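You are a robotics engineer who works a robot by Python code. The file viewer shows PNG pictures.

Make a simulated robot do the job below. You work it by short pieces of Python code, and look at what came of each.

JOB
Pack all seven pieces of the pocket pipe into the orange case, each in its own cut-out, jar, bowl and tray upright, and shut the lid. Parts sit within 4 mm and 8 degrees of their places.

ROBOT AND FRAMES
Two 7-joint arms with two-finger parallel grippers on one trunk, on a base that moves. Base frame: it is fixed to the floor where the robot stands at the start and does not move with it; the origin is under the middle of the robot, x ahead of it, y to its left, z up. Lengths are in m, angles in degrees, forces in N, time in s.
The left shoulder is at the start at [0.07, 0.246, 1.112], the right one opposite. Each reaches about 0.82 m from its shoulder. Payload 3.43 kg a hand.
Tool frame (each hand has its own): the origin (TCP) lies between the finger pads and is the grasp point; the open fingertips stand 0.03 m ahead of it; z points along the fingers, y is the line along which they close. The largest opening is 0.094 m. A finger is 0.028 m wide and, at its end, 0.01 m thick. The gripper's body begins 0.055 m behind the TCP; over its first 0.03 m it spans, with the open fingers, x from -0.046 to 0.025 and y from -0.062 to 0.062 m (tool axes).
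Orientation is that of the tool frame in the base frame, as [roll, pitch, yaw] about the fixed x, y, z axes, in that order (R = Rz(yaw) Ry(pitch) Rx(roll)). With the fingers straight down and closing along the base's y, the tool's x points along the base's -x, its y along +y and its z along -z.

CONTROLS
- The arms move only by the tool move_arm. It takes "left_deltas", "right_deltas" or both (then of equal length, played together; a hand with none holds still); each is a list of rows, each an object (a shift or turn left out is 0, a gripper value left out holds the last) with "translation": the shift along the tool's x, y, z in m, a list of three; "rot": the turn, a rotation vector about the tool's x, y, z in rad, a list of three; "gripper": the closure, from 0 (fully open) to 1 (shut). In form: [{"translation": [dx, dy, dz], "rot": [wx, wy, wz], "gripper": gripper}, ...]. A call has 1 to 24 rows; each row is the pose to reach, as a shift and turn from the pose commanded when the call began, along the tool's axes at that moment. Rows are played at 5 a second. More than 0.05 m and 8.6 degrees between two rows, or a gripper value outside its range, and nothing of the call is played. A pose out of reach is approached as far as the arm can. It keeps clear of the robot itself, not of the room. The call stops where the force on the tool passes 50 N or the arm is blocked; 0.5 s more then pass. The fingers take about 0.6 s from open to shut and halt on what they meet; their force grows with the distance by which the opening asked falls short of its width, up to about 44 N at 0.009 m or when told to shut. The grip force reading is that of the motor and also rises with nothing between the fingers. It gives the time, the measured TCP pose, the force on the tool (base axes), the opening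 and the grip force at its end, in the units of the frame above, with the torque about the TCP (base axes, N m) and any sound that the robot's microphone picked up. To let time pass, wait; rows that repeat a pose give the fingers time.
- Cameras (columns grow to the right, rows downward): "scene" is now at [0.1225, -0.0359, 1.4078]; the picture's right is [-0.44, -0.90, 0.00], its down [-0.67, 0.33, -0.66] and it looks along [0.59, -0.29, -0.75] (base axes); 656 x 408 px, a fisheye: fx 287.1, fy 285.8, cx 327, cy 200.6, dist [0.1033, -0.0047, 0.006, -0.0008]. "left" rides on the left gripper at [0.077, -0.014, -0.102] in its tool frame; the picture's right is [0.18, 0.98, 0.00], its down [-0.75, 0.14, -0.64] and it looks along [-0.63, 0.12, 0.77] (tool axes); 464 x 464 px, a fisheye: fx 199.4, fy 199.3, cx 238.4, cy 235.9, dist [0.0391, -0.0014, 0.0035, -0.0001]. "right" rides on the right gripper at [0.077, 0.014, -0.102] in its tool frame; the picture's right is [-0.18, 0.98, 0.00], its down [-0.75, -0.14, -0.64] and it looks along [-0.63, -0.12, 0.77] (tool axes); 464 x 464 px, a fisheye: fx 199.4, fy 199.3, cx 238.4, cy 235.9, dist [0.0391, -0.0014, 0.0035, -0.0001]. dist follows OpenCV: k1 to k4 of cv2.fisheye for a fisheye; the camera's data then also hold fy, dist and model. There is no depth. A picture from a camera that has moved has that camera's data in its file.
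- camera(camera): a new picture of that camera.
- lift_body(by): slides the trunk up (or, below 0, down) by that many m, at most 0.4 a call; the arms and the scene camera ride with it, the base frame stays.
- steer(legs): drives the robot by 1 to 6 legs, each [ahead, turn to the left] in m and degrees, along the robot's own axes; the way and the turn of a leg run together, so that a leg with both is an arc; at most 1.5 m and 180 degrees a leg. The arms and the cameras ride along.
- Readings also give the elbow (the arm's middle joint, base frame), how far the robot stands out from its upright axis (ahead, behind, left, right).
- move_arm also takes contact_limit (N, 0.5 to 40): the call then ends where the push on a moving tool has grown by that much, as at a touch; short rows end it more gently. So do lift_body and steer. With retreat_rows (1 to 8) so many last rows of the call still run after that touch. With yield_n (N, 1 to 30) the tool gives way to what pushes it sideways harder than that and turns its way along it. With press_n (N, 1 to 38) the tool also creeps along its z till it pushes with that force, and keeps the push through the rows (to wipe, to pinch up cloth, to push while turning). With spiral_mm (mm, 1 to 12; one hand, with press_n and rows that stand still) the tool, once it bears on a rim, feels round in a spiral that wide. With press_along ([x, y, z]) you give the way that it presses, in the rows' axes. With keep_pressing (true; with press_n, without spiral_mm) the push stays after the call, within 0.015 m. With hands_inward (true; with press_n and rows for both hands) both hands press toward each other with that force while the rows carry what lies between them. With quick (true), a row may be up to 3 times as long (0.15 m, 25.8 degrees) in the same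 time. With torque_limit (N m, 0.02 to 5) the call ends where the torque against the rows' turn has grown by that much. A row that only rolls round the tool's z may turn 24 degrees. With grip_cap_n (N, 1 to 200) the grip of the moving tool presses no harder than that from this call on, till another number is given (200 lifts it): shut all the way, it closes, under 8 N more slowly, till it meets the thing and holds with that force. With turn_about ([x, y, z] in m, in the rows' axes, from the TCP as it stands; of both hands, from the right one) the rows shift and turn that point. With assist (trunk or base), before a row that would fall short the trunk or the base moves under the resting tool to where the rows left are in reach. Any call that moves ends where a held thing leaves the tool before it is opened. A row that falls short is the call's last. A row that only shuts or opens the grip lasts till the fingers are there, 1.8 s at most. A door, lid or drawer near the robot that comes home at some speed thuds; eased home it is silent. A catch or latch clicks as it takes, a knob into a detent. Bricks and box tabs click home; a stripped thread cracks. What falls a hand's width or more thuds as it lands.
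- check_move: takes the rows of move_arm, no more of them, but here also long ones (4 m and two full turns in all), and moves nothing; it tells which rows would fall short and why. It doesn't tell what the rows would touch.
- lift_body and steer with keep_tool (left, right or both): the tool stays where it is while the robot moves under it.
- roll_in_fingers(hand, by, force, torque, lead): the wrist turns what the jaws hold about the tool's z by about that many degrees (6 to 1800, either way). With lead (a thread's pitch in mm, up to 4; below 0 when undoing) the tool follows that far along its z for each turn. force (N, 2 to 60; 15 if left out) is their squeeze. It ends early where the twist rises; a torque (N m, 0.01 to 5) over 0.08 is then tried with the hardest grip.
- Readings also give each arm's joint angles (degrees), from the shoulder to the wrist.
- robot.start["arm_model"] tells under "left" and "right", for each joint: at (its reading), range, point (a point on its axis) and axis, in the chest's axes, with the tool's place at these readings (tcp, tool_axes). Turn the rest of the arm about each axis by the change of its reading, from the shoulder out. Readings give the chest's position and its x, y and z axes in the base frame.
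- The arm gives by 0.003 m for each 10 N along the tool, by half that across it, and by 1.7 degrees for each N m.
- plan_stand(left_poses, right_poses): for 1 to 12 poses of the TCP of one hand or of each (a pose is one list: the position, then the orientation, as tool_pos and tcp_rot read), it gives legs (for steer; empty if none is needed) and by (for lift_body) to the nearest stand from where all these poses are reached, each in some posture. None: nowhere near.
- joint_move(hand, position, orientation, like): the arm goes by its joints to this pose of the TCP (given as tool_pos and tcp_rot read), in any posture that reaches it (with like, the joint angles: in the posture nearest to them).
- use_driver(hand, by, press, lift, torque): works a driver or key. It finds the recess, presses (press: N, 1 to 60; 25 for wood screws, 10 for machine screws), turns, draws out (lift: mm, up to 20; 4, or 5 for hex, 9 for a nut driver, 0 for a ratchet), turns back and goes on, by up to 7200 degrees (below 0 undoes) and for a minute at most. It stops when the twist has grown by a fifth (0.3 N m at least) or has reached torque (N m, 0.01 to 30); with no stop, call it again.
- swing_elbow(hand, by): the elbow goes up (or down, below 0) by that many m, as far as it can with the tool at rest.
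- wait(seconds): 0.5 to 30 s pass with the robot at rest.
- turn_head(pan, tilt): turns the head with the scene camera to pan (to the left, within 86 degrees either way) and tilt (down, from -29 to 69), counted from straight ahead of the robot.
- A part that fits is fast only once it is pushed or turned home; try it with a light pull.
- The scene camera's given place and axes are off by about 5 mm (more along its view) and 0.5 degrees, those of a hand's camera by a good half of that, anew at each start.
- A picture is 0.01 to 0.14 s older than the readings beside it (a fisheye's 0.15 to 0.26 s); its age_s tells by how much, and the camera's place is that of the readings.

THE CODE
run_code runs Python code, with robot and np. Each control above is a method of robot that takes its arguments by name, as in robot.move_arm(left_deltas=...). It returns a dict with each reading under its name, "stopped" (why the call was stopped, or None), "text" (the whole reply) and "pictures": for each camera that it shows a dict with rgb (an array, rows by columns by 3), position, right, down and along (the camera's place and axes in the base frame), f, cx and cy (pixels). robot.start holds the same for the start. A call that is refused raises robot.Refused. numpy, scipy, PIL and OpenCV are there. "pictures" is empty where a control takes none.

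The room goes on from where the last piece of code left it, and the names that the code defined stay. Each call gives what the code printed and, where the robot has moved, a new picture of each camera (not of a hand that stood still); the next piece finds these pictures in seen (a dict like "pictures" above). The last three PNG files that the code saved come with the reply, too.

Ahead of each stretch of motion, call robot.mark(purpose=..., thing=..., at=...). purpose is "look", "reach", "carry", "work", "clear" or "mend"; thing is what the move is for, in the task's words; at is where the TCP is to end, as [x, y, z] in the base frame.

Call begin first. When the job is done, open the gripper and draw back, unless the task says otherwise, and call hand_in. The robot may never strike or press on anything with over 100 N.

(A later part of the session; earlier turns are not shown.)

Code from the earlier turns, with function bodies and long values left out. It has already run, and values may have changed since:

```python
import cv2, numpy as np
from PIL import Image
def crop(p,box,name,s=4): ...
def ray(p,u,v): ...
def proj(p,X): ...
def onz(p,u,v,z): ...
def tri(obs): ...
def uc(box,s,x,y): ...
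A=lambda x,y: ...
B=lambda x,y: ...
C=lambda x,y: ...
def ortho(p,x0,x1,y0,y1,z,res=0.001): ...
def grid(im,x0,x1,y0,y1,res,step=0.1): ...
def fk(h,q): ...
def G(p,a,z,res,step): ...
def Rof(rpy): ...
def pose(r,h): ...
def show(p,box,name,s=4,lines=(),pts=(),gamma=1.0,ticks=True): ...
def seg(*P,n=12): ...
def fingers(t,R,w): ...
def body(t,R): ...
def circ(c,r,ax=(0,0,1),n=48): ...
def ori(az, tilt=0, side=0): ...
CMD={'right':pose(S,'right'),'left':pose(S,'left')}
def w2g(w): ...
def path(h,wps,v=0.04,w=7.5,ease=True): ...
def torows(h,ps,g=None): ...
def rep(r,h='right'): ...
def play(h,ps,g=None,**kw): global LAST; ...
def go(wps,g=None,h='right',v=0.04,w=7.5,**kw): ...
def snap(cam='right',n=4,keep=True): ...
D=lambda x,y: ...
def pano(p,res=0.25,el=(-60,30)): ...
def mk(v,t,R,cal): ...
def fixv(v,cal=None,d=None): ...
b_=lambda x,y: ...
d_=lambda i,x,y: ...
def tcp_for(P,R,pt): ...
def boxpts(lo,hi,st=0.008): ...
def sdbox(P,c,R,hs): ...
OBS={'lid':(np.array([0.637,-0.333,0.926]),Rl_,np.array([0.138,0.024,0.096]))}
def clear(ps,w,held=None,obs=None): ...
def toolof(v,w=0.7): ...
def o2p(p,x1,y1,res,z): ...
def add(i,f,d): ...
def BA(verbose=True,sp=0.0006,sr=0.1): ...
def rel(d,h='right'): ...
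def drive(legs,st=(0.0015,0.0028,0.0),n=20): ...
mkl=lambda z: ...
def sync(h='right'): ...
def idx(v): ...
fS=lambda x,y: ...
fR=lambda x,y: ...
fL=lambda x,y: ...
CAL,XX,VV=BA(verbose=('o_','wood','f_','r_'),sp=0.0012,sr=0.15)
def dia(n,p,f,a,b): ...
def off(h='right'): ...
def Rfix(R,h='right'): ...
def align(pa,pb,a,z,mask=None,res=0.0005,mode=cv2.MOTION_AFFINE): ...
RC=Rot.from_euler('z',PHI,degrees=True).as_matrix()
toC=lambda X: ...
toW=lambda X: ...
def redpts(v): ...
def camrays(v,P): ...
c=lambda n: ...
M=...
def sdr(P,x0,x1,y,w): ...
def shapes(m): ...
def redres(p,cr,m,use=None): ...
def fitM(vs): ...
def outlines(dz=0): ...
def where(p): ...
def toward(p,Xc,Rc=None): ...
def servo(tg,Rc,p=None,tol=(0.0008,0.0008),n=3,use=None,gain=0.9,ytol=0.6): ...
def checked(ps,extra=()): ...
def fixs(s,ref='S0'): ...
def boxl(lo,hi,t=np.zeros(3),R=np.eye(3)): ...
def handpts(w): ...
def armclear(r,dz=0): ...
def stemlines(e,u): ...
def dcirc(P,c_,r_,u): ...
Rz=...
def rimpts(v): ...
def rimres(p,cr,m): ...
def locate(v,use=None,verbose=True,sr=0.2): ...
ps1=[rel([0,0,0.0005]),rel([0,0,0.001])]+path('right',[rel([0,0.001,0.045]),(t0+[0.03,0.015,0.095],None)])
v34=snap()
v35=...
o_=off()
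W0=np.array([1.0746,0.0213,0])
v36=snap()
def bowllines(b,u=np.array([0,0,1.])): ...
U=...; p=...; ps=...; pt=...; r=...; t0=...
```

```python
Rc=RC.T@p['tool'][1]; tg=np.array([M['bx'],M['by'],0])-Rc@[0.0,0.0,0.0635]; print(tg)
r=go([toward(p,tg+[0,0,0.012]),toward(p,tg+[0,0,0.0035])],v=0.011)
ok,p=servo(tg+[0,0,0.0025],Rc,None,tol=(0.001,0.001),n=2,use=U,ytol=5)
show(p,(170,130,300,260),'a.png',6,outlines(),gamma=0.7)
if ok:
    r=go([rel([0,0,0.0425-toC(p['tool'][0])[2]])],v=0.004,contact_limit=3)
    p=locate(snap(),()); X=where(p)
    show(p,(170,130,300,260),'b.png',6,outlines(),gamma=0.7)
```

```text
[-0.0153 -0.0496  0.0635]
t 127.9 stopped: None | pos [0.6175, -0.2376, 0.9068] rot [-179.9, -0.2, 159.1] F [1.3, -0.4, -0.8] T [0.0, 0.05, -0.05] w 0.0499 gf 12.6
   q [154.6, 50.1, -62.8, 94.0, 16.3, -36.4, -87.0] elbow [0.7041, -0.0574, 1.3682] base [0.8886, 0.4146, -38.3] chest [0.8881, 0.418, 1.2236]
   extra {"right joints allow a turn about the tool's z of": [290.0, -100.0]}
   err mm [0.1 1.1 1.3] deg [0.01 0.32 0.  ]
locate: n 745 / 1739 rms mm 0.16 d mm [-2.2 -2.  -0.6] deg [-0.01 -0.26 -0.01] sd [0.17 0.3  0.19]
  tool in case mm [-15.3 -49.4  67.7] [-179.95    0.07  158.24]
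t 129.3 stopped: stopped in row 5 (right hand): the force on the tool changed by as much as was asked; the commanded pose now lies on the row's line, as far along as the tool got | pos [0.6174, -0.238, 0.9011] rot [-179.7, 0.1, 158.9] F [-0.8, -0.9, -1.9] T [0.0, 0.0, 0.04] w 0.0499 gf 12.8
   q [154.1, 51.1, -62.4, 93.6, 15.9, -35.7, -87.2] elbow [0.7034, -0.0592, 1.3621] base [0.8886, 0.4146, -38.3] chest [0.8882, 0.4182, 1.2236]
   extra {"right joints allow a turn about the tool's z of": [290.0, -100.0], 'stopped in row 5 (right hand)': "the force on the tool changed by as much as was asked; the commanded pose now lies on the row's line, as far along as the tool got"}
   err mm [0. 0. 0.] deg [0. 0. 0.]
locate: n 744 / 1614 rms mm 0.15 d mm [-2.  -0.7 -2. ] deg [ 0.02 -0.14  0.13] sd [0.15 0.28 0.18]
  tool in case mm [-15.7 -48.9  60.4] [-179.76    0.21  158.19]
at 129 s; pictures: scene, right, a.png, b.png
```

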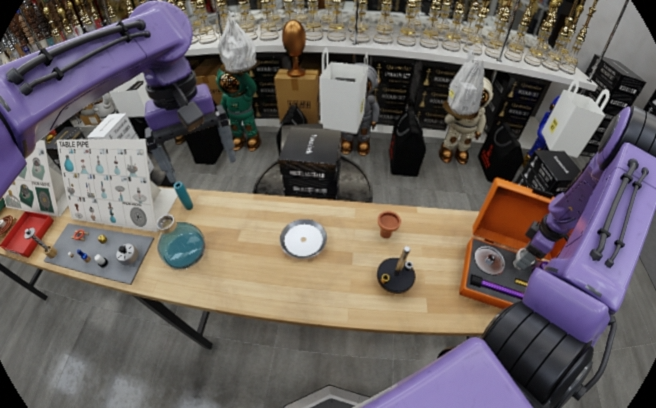

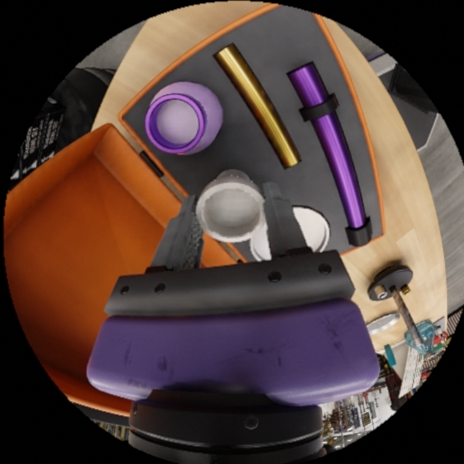

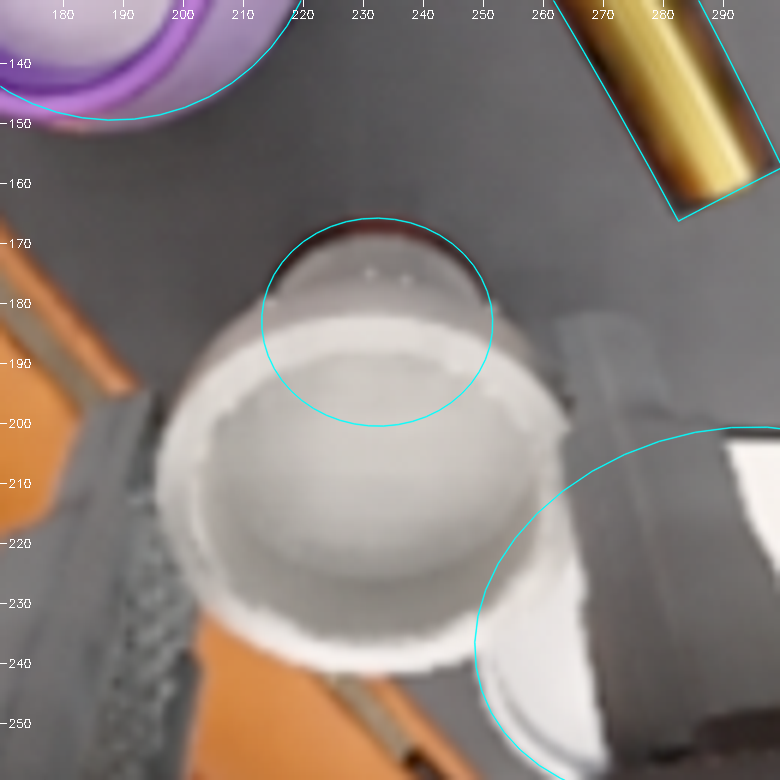

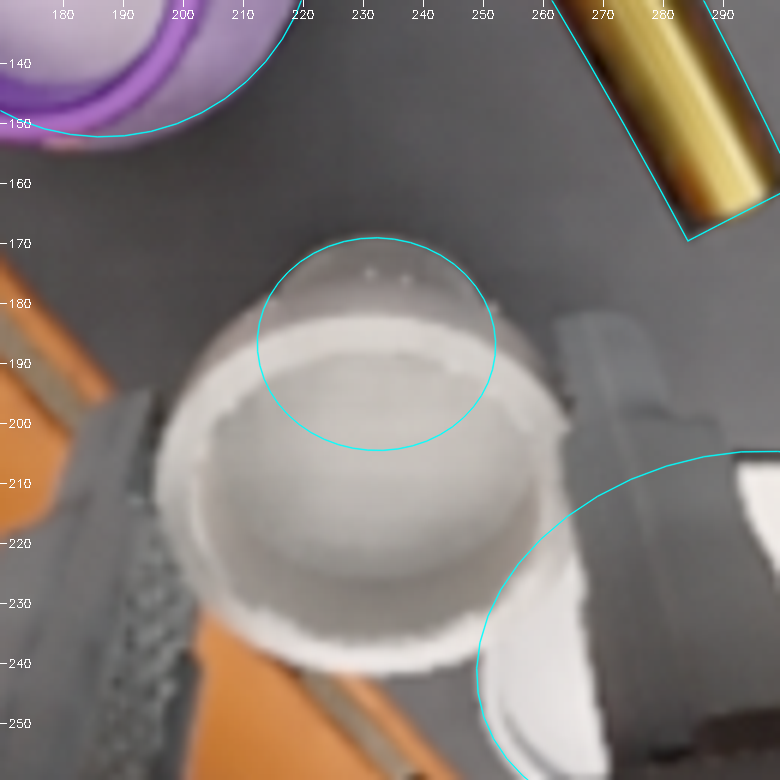

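```python
tg2=X+np.array([0.0018,-0.0007,0.0008])
ok,p=servo(tg2,Rc,p,tol=(0.0007,0.0007),n=2,use=(),ytol=5,gain=1.1)
show(p,(170,130,300,260),'a.png',6,gamma=0.7)
if ok:
    r=go([rel([0,0,0.0405-toC(p['tool'][0])[2]])],v=0.004,contact_limit=3)
    p=locate(snap(),()); X=where(p)
    show(p,(170,130,300,260),'b.png',6,outlines(),gamma=0.7)
```

```text
tool in case mm [-15.7 -48.9  60.4] [-179.76    0.21  158.19]
t 129.8 stopped: None | pos [0.6193, -0.2389, 0.9016] rot [-179.8, 0.0, 158.9] F [-0.3, -0.1, -0.4] T [-0.02, 0.03, 0.02] w 0.0499 gf 12.9
   q [153.8, 50.9, -61.9, 93.6, 15.9, -35.8, -86.7] elbow [0.7081, -0.0583, 1.3615] base [0.8886, 0.4146, -38.3] chest [0.8881, 0.4181, 1.2236]
   extra {"right joints allow a turn about the tool's z of": [290.0, -100.0]}
   err mm [-0.1 -0.2 -0.4] deg [0.13 0.06 0.  ]
locate: n 736 / 1755 rms mm 0.16 d mm [-3.2 -0.3 -2.5] deg [-0.02 -0.17  0.11] sd [0.16 0.28 0.19]
  tool in case mm [-14.4 -49.1  60.4] [-179.84    0.15  158.19]
t 131.6 stopped: stopped in row 6 (right hand): the force on the tool changed by as much as was asked; the commanded pose now lies on the row's line, as far along as the tool got | pos [0.6194, -0.2388, 0.8862] rot [-179.7, 0.0, 158.9] F [-0.7, -0.5, -1.0] T [-0.04, 0.07, -0.01] w 0.0498 gf 11.9
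   q [152.2, 53.1, -60.3, 92.4, 15.0, -34.2, -86.8] elbow [0.7049, -0.0645, 1.3506] base [0.8886, 0.4146, -38.3] chest [0.8891, 0.4168, 1.2228]
   extra {"right joints allow a turn about the tool's z of": [290.0, -100.0], 'stopped in row 6 (right hand)': "the force on the tool changed by as much as was asked; the commanded pose now lies on the row's line, as far along as the tool got"}
   err mm [0. 0. 0.] deg [0. 0. 0.]
locate: n 712 / 1522 rms mm 0.14 d mm [-1.9 -0.9 -2.9] deg [-0.03 -0.11  0.12] sd [0.14 0.25 0.18]
  tool in case mm [-13.4 -49.4  45. ] [-179.71    0.09  158.22]
at 132 s; pictures: scene, right, a.png, b.png
```

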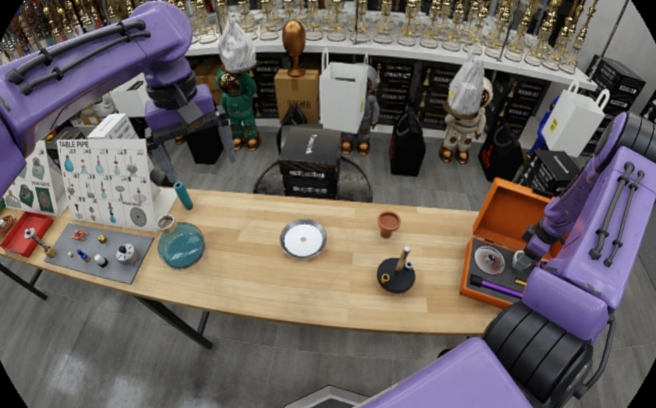

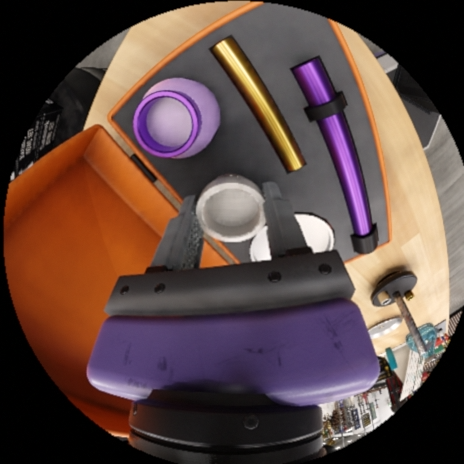

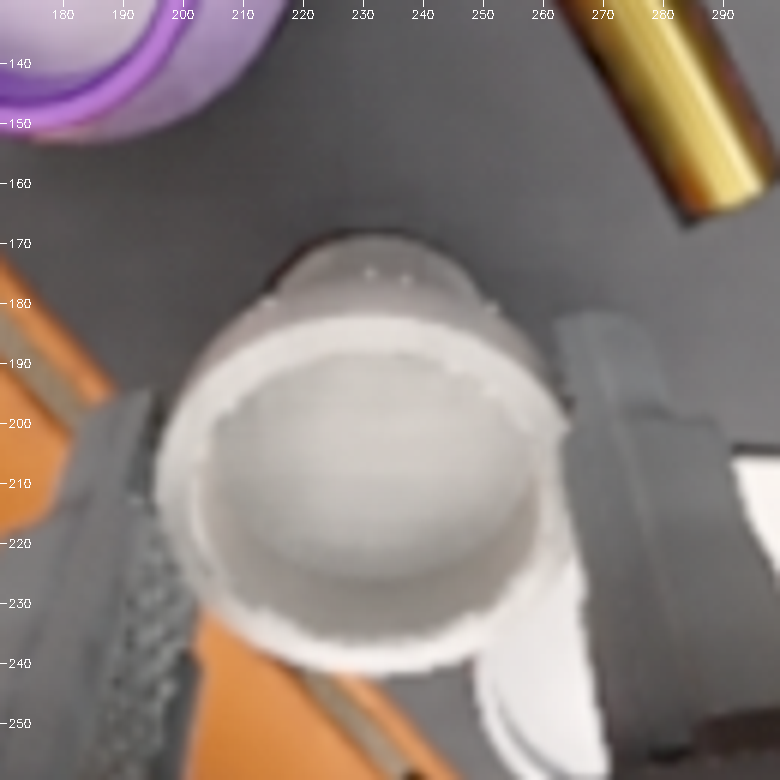

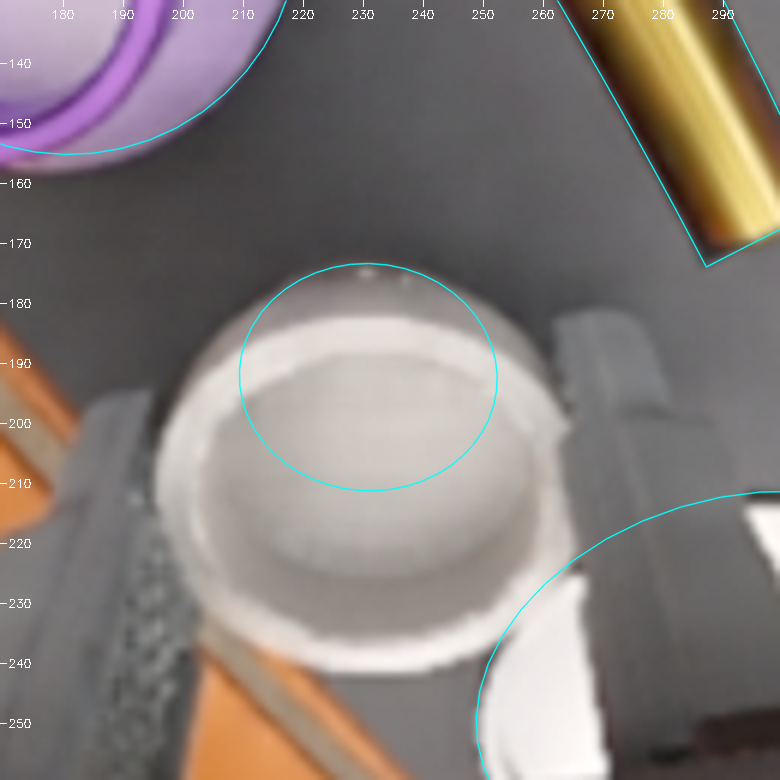

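```python
t0=CMD['right'][0]
ps1=[rel([0,0,0.0003]),rel([0,0,0.001])]+path('right',[rel([0,0,0.04]),(np.array([0.60,-0.243,0.99]),ori(168)),(np.array([0.585,-0.255,1.04]),ori(175))])
clear(ps1,0.074,None,{k:OBS[k] for k in('lid','jarin')})
robot.mark(purpose='clear',thing='bowl',at=ps1[-1][0].tolist())
r=play('right',ps1,[w2g(0.063)]*4+[w2g(0.074)]*(len(ps1)-4))
v38=snap(); p=locate(v38,()); 
e_=toW([M['a1']-0.0016,M['ys'],0.0155-M['d1']])
L=[toW(circ([M['jx'],M['jy'],0.037],0.02)),toW(circ([M['bx'],M['by'],0.0315],0.026)),toW(circ([M['tx'],M['ty'],0.003],0.0463))]+stemlines(e_,-RC[:,0])
show(p,(170,100,320,235),'a.png',7,L); show(p,(20,60,340,330),'b.png',4,gamma=0.8)
print(toC(XX['lidrim']),toC(XX['lidtb']),toC(XX['lidbb']))
```

```text
lid [2, 2, 6, 13, 19, 23, 25, 24]
jarin [28, 28, 28, 41, 64, 92, 120, 135]
t 134.2 stopped: None | pos [0.5844, -0.2543, 1.0378] rot [180.0, 0.0, 175.2] F [-0.3, 0.1, -0.2] T [-0.01, 0.0, 0.0] w 0.0736 gf 0.0
   q [154.8, 35.9, -74.6, 90.4, 36.2, -59.6, -107.8] elbow [0.7533, -0.0298, 1.4171] base [0.8886, 0.4146, -38.3] chest [0.8882, 0.4182, 1.2225]
   extra {"right joints allow a turn about the tool's z of": [290.0, -70.0]}
   err mm [-0.6  0.7 -2.2] deg [ 0.  -0.   0.2]
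locate: n 499 / 1498 rms mm 0.25 d mm [-2.2 -1.7  0.9] deg [-0.03 -0.17  0.05] sd [0.47 0.63 0.37]
[-0.132  -0.1418  0.1761] [-0.1302 -0.1834  0.1664] [-0.1307 -0.141  -0.003 ]
at 134 s; pictures: scene, right, a.png, b.png
```

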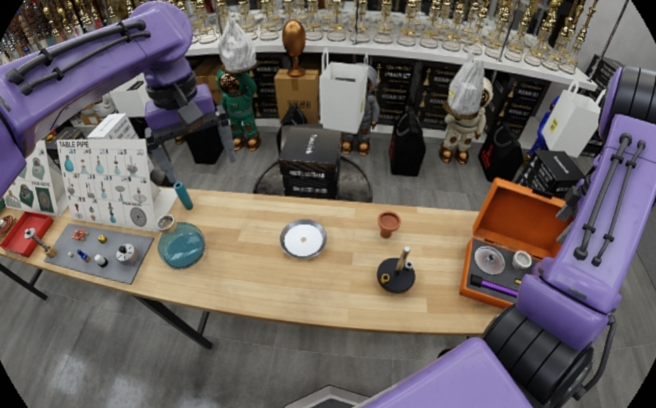

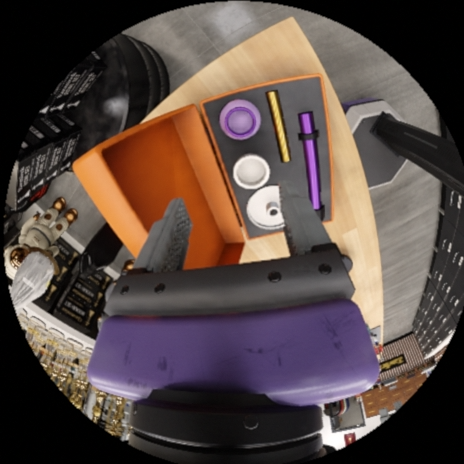

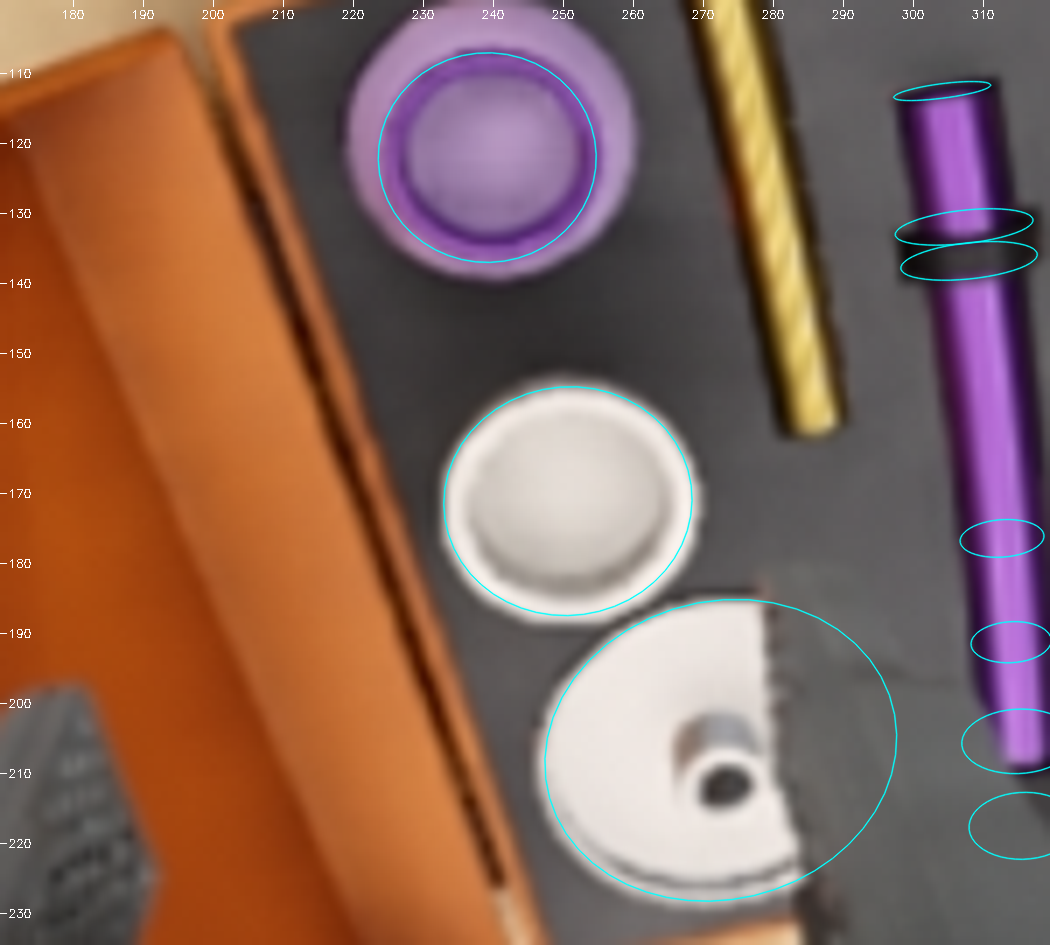

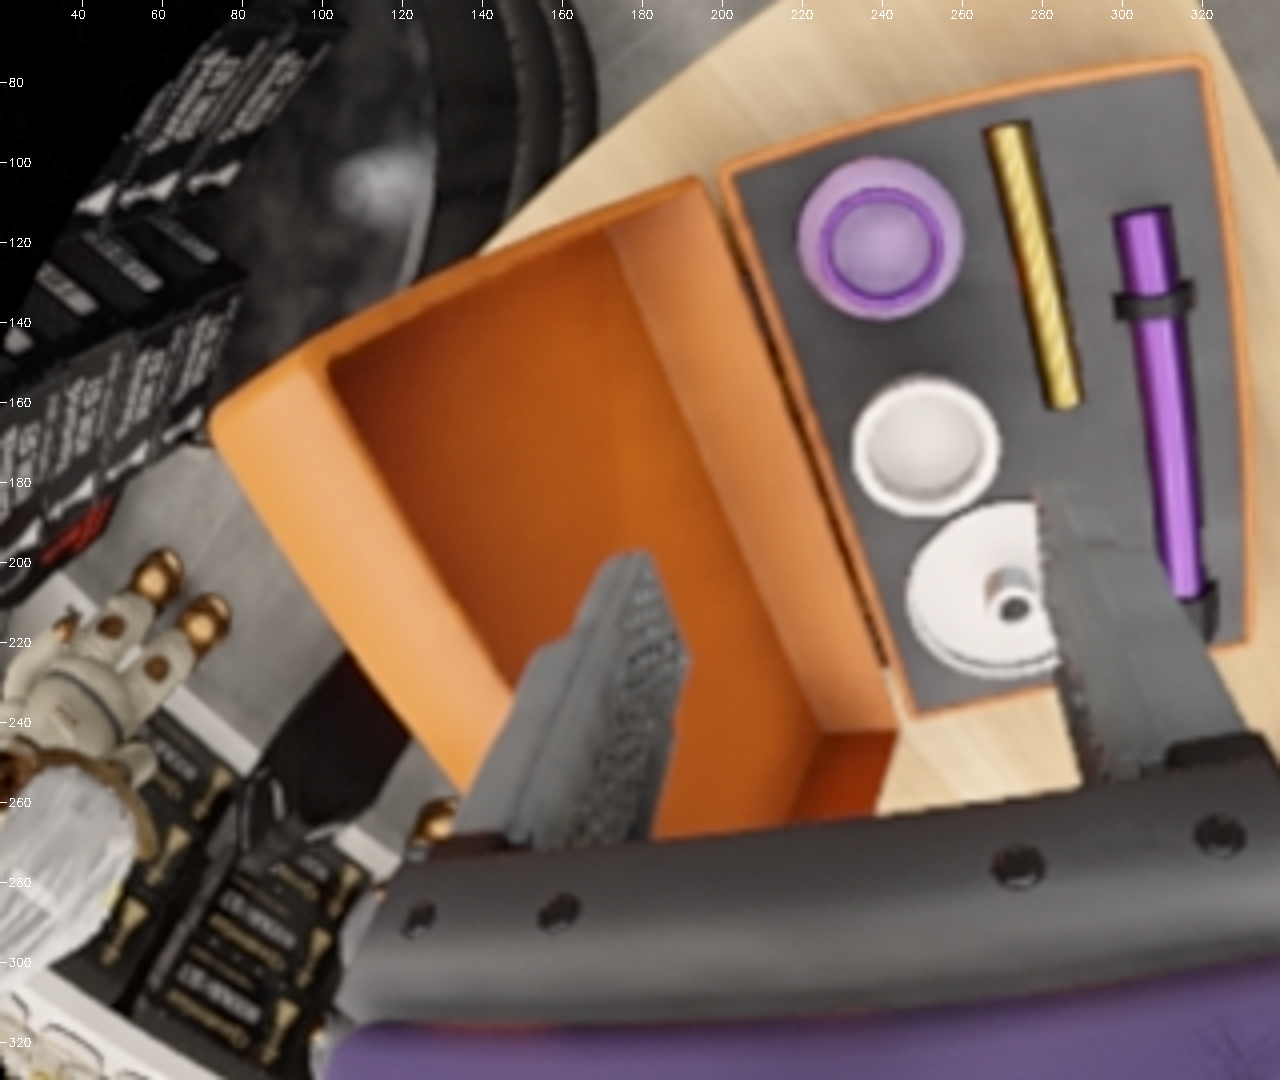

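```python
HG=np.array([-0.0965,0.001]); LR=0.182; XL=-0.068; WL=0.074
def lidpt(th,r_,h,x=XL):
    a=np.radians(th); return np.array([x,HG[0]+r_*np.cos(a)-h*np.sin(a),HG[1]+r_*np.sin(a)+h*np.cos(a)])
def lidpose(th,gap=0.0,d=None):
    al=45+47*th/104.2
    if d is None: d=np.interp(th,[1.5,4,8,15,40,104],[0.0,0.005,0.010,0.014,0.022,0.03])
    Rc=ori(180,0,90-al); return toW(lidpt(th,LR,0)-Rc@[0,WL/2-gap,0.03-d]),RC@Rc
def lidlines(th): return [toW(seg(lidpt(th,.004,0,x),lidpt(th,LR,0,x),lidpt(th,LR,.044,x),lidpt(th,.004,.044,x),lidpt(th,.004,0,x))) for x in(-0.132,0.137)]+[toW(seg(lidpt(th,LR,h,-.132),lidpt(th,LR,h,.137))) for h in(0,.044)]
sync(); bias=CMD['right'][0]-p['tool'][0]; bias[2]=0.001; print(bias)
t1,R1=lidpose(104.2,0.016); t1=t1+bias
ps=path('right',[([0.575,-0.295,1.078],ori(179)),(t1+[0,0.004,0.06],R1),(t1,R1)],v=0.028); clear(ps,WL,None,{'lid':OBS['lid']})
arc=[(lidpose(th)[0]+bias,lidpose(th)[1]) for th in np.linspace(100,2,12)]
if checked(ps,arc):
    robot.mark(purpose='reach',thing='lid',at=t1.tolist())
    r=play('right',ps)
    v39=snap(); p=locate(v39,()); where(p); print(toC(t1-bias))
    show(p,(120,80,380,290),'a.png',5,lidlines(104.2),gamma=0.8)
```

```text
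[0.0022 0.0017 0.001 ]
lid [22, 17, 22, 28, 31, 19, 7, 8]
8 right hand would fall short: row 18, 19, 20 (row 18: joint 5, 7 at its end (1 is at the shoulder); short by 0.017 m and 3.0 degrees; another posture of the arm reaches the last pose; with assist the robot looks for a place from which the rows are in reach)
at 134 s; pictures: scene
```

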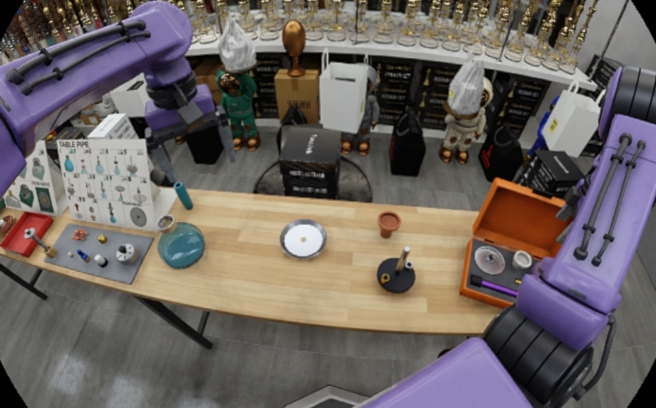

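```python
def lidpose(th,gap=0.0,d=None):
    f=th/104.2; al=AE+(92-AE)*f; tl_=TE+(TS-TE)*f
    if d is None: d=np.interp(th,[1.5,4,8,15,40,104],[0.0,0.005,0.010,0.014,0.022,0.03])
    Rb=ori(180,0,90-al); Rc=ori(180,tl_,90-al)
    corner=np.array([0.014*np.sign(TE),WL/2,0.03])
    return toW(lidpt(th,LR,0,XL)+Rb@[0,gap,d]-Rc@corner),RC@Rc
for XL in (-0.068,0.075):
  for AE,TS,TE in ((45,0,0),(45,0,-15),(45,-10,-25),(45,-20,-35),(52,0,0),(45,0,15)):
    t1,R1=lidpose(104.2,0.016); t1=t1+bias
    ps=path('right',[([0.585,-0.29,1.08],ori(179)),(t1+[0,0.004,0.06],R1),(t1,R1)],v=0.045)
    print(XL,AE,TS,TE,end=' '); checked(ps,[(lidpose(th)[0]+bias,lidpose(th)[1]) for th in np.linspace(100,2,14)])
```

```text
-0.068 45 0 0 5 right hand would fall short: row 17, 18, 19 (row 17: joint 5, 7 at its end (1 is at the shoulder); short by 0.025 m and 4.0 degrees; another posture of the arm reaches the last pose; with assist the robot looks for a place from which the rows are in reach)
-0.068 45 0 -15 6 right hand would fall short: row 17, 18, 19, 20 (row 17: joint 5, 7 at its end (1 is at the shoulder); short by 0.011 m and 2.0 degrees; another posture of the arm reaches the last pose; with assist the robot looks for a place from which the rows are in reach)
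-0.068 45 -10 -25 5 every row is in reach
-0.068 45 -20 -35 7 every row is in reach
-0.068 52 0 0 5 right hand would fall short: row 17, 18, 19 (row 17: joint 5, 7 at its end (1 is at the shoulder); short by 0.005 m and 1.0 degrees; another posture of the arm reaches the last pose; with assist the robot looks for a place from which the rows are in reach)
-0.068 45 0 15 5 right hand would fall short: row 17, 18, 19 (row 17: joint 5, 7 at its end (1 is at the shoulder); short by 0.011 m and 2.0 degrees; another posture of the arm reaches the last pose; with assist the robot looks for a place from which the rows are in reach)
0.075 45 0 0 7 right hand would fall short: row 18, 19, 20, 21 (row 18: joint 4, 5, 7 at its end (1 is at the shoulder); short by 0.005 m and 1.0 degrees; another posture of the arm reaches the last pose; with assist the robot looks for a place from which the rows are in reach)
0.075 45 0 -15 7 right hand would fall short: row 19, 20 (row 19: joint 4 at its end (1 is at the shoulder); short by 0.012 m and 2.0 degrees; another posture of the arm reaches the last pose; with assist the robot looks for a place from which the rows are in reach)
0.075 45 -10 -25 7 every row is in reach
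0.075 45 -20 -35 7 every row is in reach
0.075 52 0 0 7 right hand would fall short: row 19, 20, 21 (row 19: joint 5, 7 at its end (1 is at the shoulder); short by 0.008 m and 1.0 degrees; another posture of the arm reaches the last pose; with assist the robot looks for a place from which the rows are in reach)
0.075 45 0 15 7 right hand would fall short: row 19, 20, 21 (row 19: joint 5, 7 at its end (1 is at the shoulder); short by 0.025 m and 4.0 degrees; another posture of the arm reaches the last pose; with assist the robot looks for a place from which the rows are in reach)
at 134 s; pictures: scene
```

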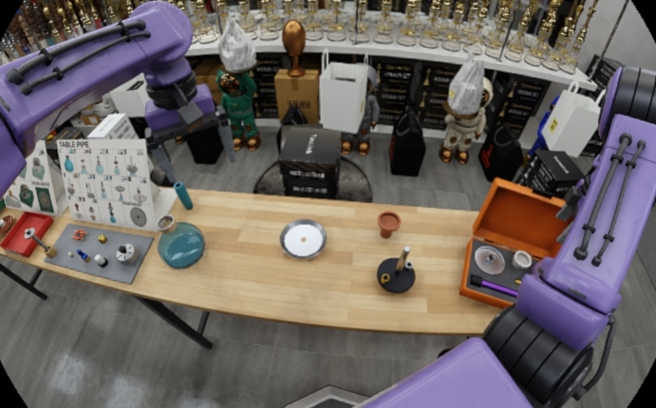

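```python
XL=-0.075; AE,TS,TE=45,-20,-35
t1,R1=lidpose(104.2,0.016,0.034); t1=t1+bias
ps=path('right',[([0.578,-0.295,1.08],ori(179,-12)),(t1+[0.012,0.004,0.06],R1),(t1,R1)],v=0.028); clear(ps,WL,None,{'lid':OBS['lid']})
arc=[(lidpose(th)[0]+bias,lidpose(th)[1]) for th in np.linspace(100,2,14)]
if checked(ps,arc):
    robot.mark(purpose='reach',thing='lid',at=t1.tolist())
    r=play('right',ps)
    v39=snap(); p=locate(v39,()); where(p); print(toC(t1-bias))
    show(p,(120,80,400,300),'a.png',5,lidlines(104.2),gamma=0.8)
```

```text
lid [22, 18, 22, 26, 27, 14, 7, 7]
8 every row is in reach
t 136.4 stopped: None | pos [0.5557, -0.3528, 1.0168] rot [177.7, -20.0, -178.7] F [0.0, 0.5, 0.1] T [-0.01, 0.0, -0.02] w 0.0736 gf 0.0
   q [127.8, 44.8, -62.1, 62.0, 29.7, -64.4, -95.1] elbow [0.7745, -0.0882, 1.3252] base [0.8886, 0.4146, -38.3] chest [0.8891, 0.4183, 1.2215]
   extra {"right joints allow a turn about the tool's z of": [280.0, -110.0]}
   err mm [-1.1 -1.3  1.9] deg [ 0.16  0.02 -0.36]
locate: n 280 / 966 rms mm 0.23 d mm [-0.7 -3.   1.4] deg [ 0.03 -0.05  0.16] sd [0.57 0.58 0.98]
  tool in case mm [ -77.7 -164.2  179.2] [ 177.7   -19.93 -179.39]
[-0.0779 -0.1621  0.1757]
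at 136 s; pictures: scene, right, a.png
```

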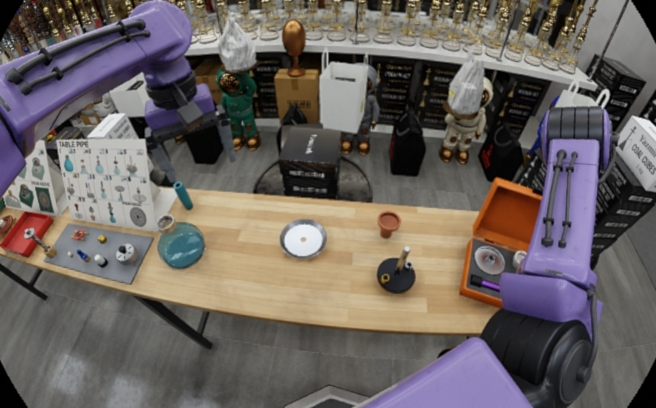

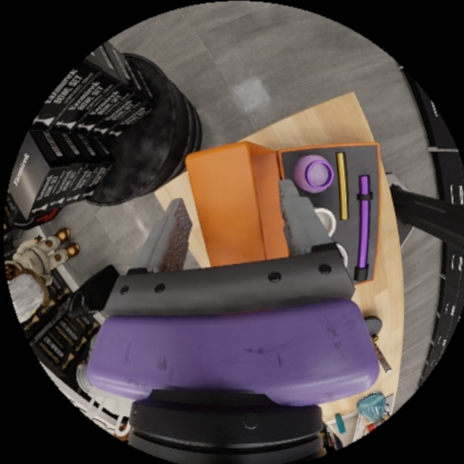

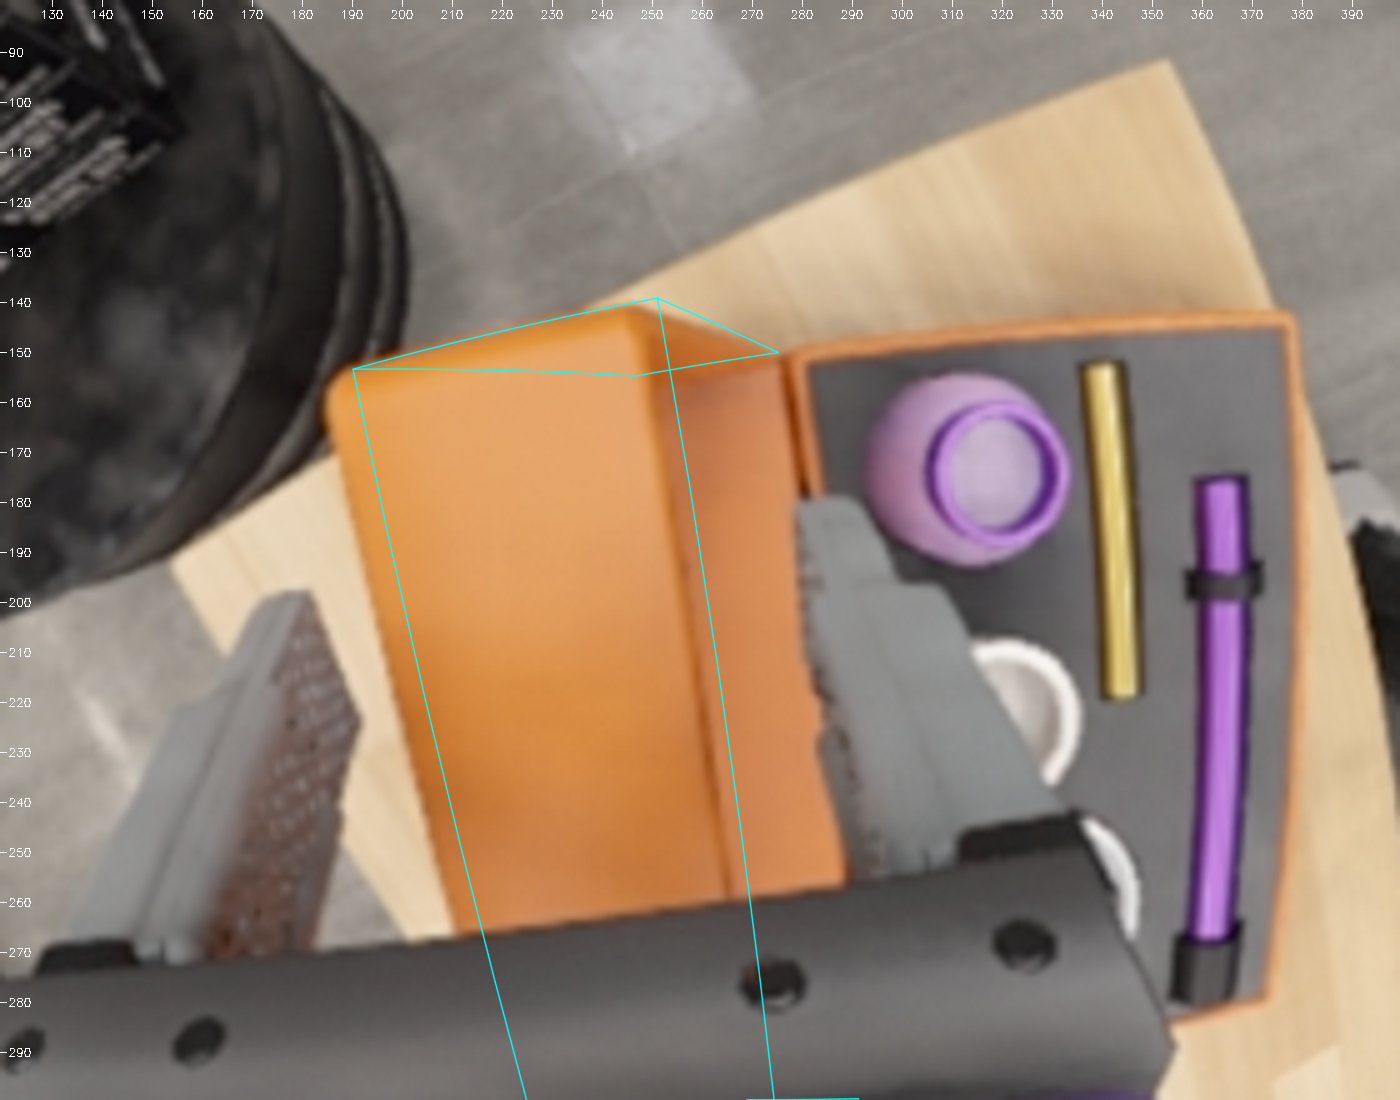

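```python
bias=np.array([0.002,0.002,-0.0005])
arcs=lambda ths:[(lidpose(th)[0]+bias,lidpose(th)[1]) for th in ths]
robot.mark(purpose='work',thing='lid',at=arcs([2])[0][0].tolist())
r=play('right',arcs(np.r_[107,104,np.linspace(100,37,17),35]))
v40=snap(); p=locate(v40,()); where(p); print(toC(lidpose(35)[0]))
show(p,(100,60,400,300),'a.png',4,lidlines(35),gamma=0.8)
```

```text
t 140.9 stopped: None | pos [0.5588, -0.1624, 0.9715] rot [-147.4, -25.6, 165.2] F [-0.2, 0.9, -0.4] T [0.01, 0.04, 0.01] w 0.0736 gf 0.1
   q [156.5, 32.4, -72.1, 131.0, 6.7, 29.0, -123.5] elbow [0.757, -0.024, 1.4312] base [0.8886, 0.4146, -38.3] chest [0.8883, 0.4166, 1.2232]
   extra {"right joints allow a turn about the tool's z of": [320.0, -260.0]}
   err mm [-0.7  0.3 -0.6] deg [ 0.15 -0.29 -0.06]
locate: n 191 / 940 rms mm 0.16 d mm [-1.3  0.2  0.5] deg [0.   0.02 0.04] sd [0.6  0.46 1.6 ]
  tool in case mm [-72.1  28.6 133.9] [-147.42  -25.65  164.41]
[-0.0721  0.0264  0.1344]
at 141 s; pictures: scene, right, a.png
```

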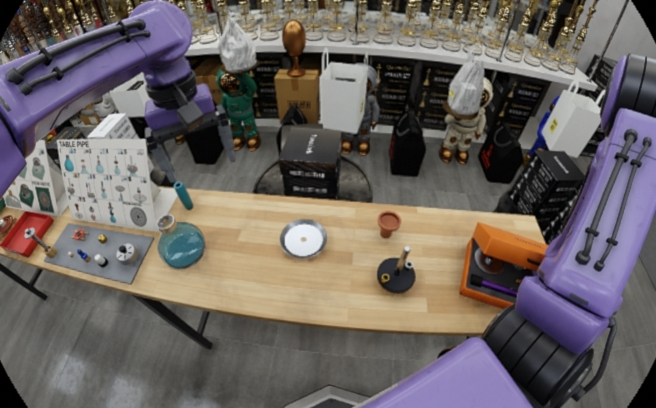

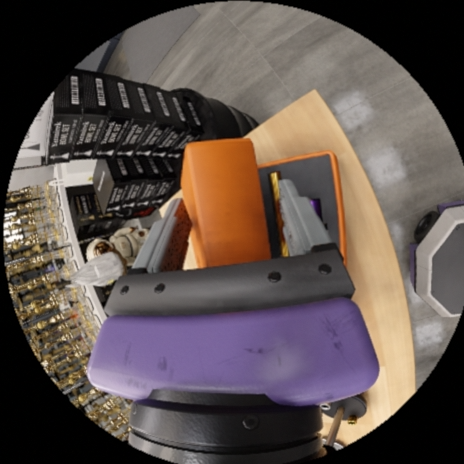

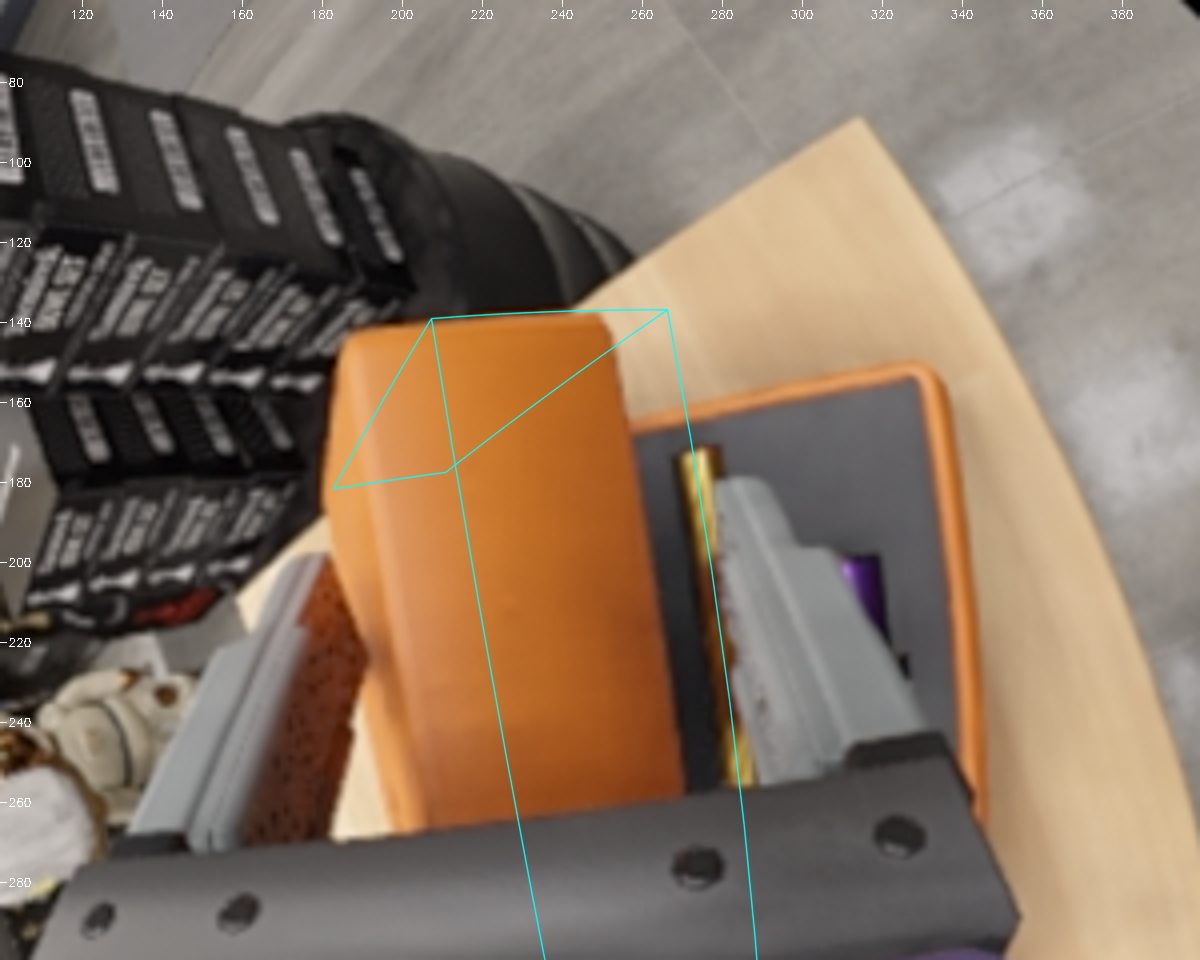

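```python
r=play('right',arcs([33,29,25,21,17,13,10,8]))
v41=snap(); p=fixv(v41); where(p)
show(p,(100,60,400,300),'a.png',4,lidlines(12),gamma=0.8)
s=snap('scene'); show(s,(450,210,570,320),'b.png',7)
```

```text
t 142.9 stopped: None | pos [0.5594, -0.1187, 0.9048] rot [-133.5, -24.9, 156.9] F [0.2, 0.1, 0.4] T [0.03, 0.03, -0.01] w 0.0737 gf 0.0
   q [142.3, 49.4, -61.8, 133.4, -7.6, 67.6, -119.7] elbow [0.7344, -0.0758, 1.3496] base [0.8886, 0.4146, -38.3] chest [0.8882, 0.4168, 1.2231]
   extra {"right joints allow a turn about the tool's z of": [310.0, -180.0]}
   err mm [-1.6 -0.6 -0.7] deg [ 0.25  0.11 -0.14]
  tool in case mm [-69.4  72.6  66.8] [-133.47  -24.89  156.1 ]
at 143 s; pictures: scene, right, a.png, b.png
```

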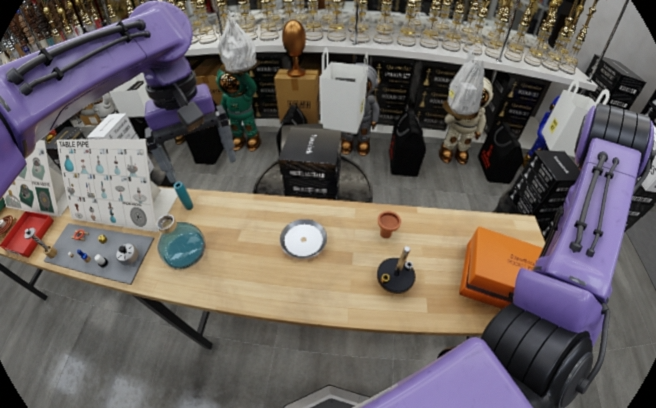

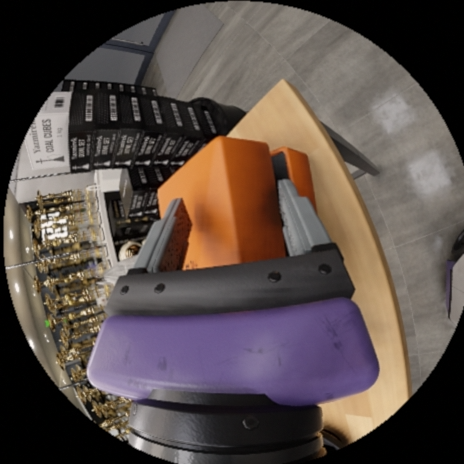

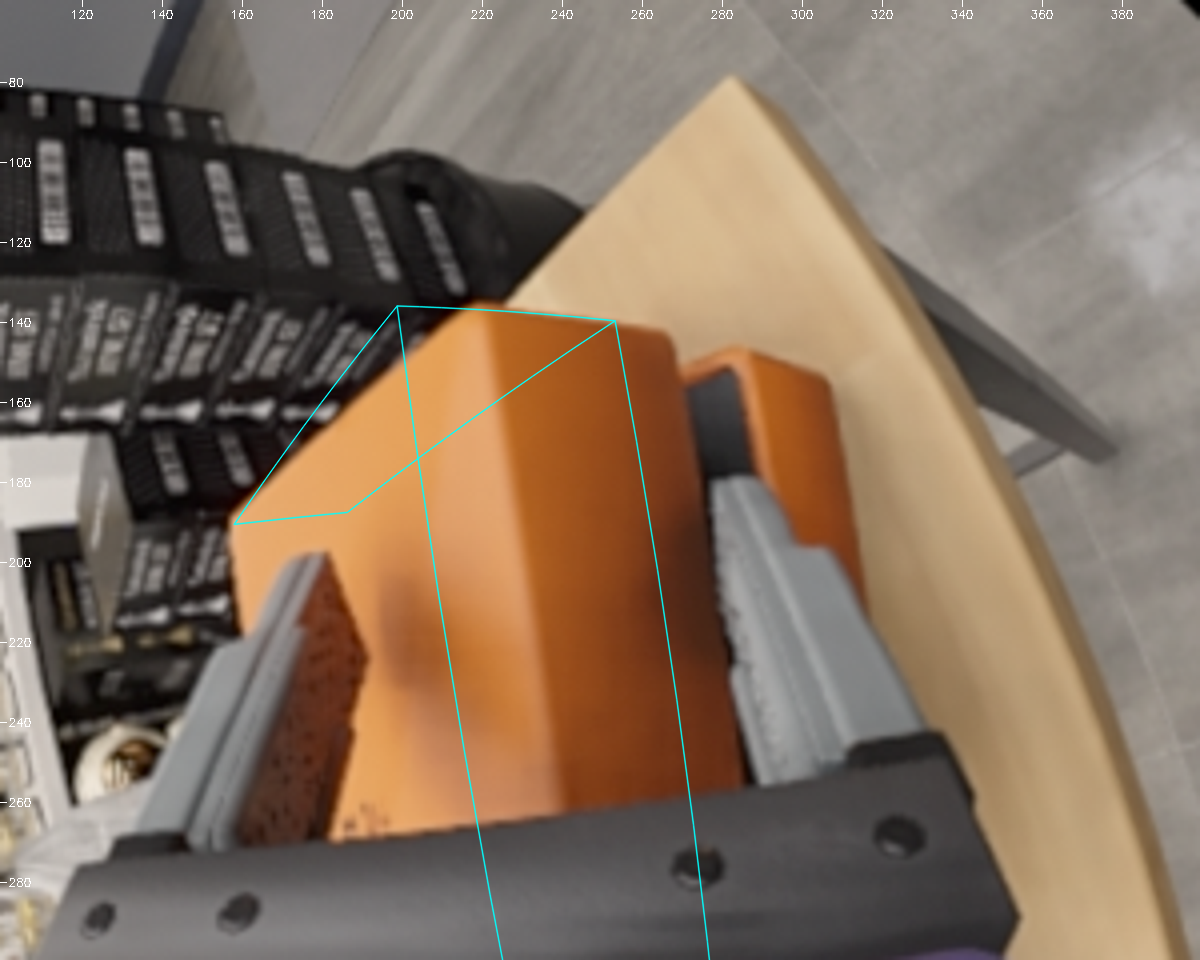

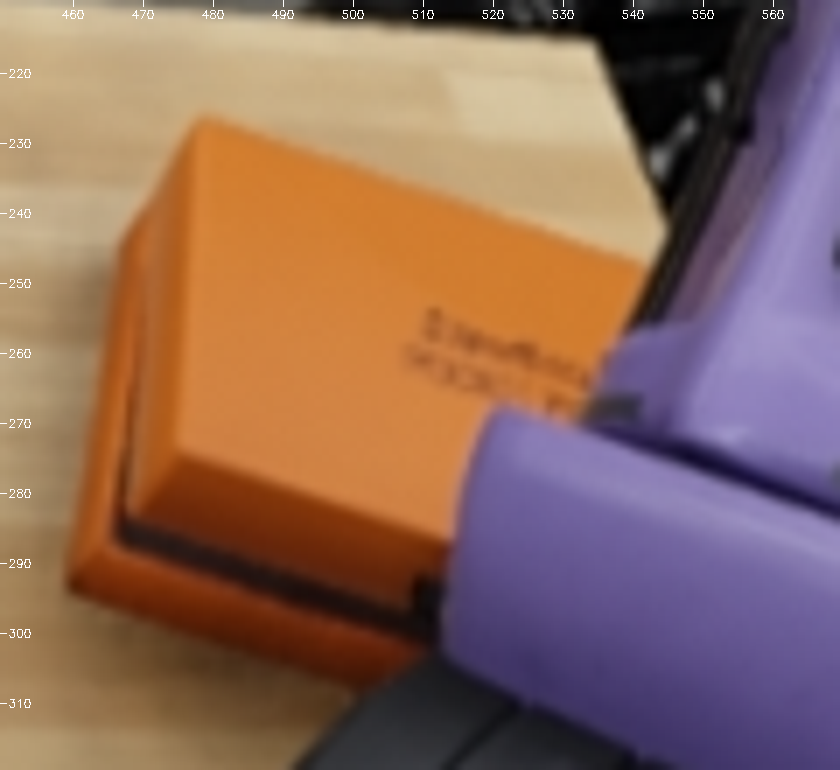

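```python
ps=arcs([6,4.5,3,1.5]); te,Re=ps[-1]
ps+=[(te+[0,0.005,-0.003],Re),(te+[0,0.016,-0.004],Re),(te+[0,0.028,-0.006],Re)]
print('upper tip',toC(ps[-1][0]-bias+Re@[-0.014,-WL/2,0.03]),'lower outer',toC(ps[-1][0]-bias+Re@[-0.014,WL/2+0.01,0.03]))
r=play('right',ps); print(r['text'][-300:] if 'sound' in r['text'] else 'no sound')
v42=snap(); 
r=go([rel([0,0,-0.018])],v=0.002,contact_limit=10); print(r['text'] if 'sound' in r['text'] else 'no sound')
v43=snap(); t,R=toolof(v43); print('upper tip',toC(t+R@[-0.014,-WL/2,0.03]))
Image.fromarray(np.hstack([show(v,(150,120,320,280),None,4,gamma=0.8) for v in (v42,v43)])).save('a.png')
s=snap('scene'); show(s,(450,210,570,320),'b.png',7)
```

```text
upper tip [-0.0746  0.0605  0.0515] lower outer [-0.0746  0.1206 -0.0072]
t 145.4 stopped: None | pos [0.562, -0.0797, 0.8871] rot [-130.1, -24.3, 155.1] F [-0.6, 0.4, 0.7] T [-0.03, -0.01, 0.03] w 0.0736 gf 0.0
   q [137.1, 57.3, -58.4, 135.2, -14.8, 83.3, -122.1] elbow [0.7136, -0.0812, 1.3125] base [0.8886, 0.4146, -38.3] chest [0.8883, 0.4169, 1.2233]
   extra {"right joints allow a turn about the tool's z of": [310.0, -160.0], 'heard': 'thud'}
   err mm [ 0.6 -0.4  0.4] deg [0.12 0.18 0.1 ]
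no sound
t 147.1 stopped: stopped in row 6 (right hand): the force on the tool changed by as much as was asked; the commanded pose now lies on the row's line, as far along as the tool got | pos [0.5606, -0.0782, 0.8855] rot [-129.2, -24.2, 154.7] F [-0.6, -0.1, 3.3] T [-0.18, 0.04, 0.0] w 0.074 gf 1.1
   q [136.1, 58.3, -57.3, 134.6, -15.1, 85.0, -122.6] elbow [0.7102, -0.0802, 1.3065] base [0.8886, 0.4146, -38.3] chest [0.8883, 0.4181, 1.2235]
   extra {"right joints allow a turn about the tool's z of": [310.0, -160.0], 'stopped in row 6 (right hand)': "the force on the tool changed by as much as was asked; the commanded pose now lies on the row's line, as far along as the tool got"}
   err mm [0. 0. 0.] deg [0. 0. 0.]
no sound
upper tip [-0.0734  0.0633  0.0499]
at 147 s; pictures: scene, right, a.png, b.png
```

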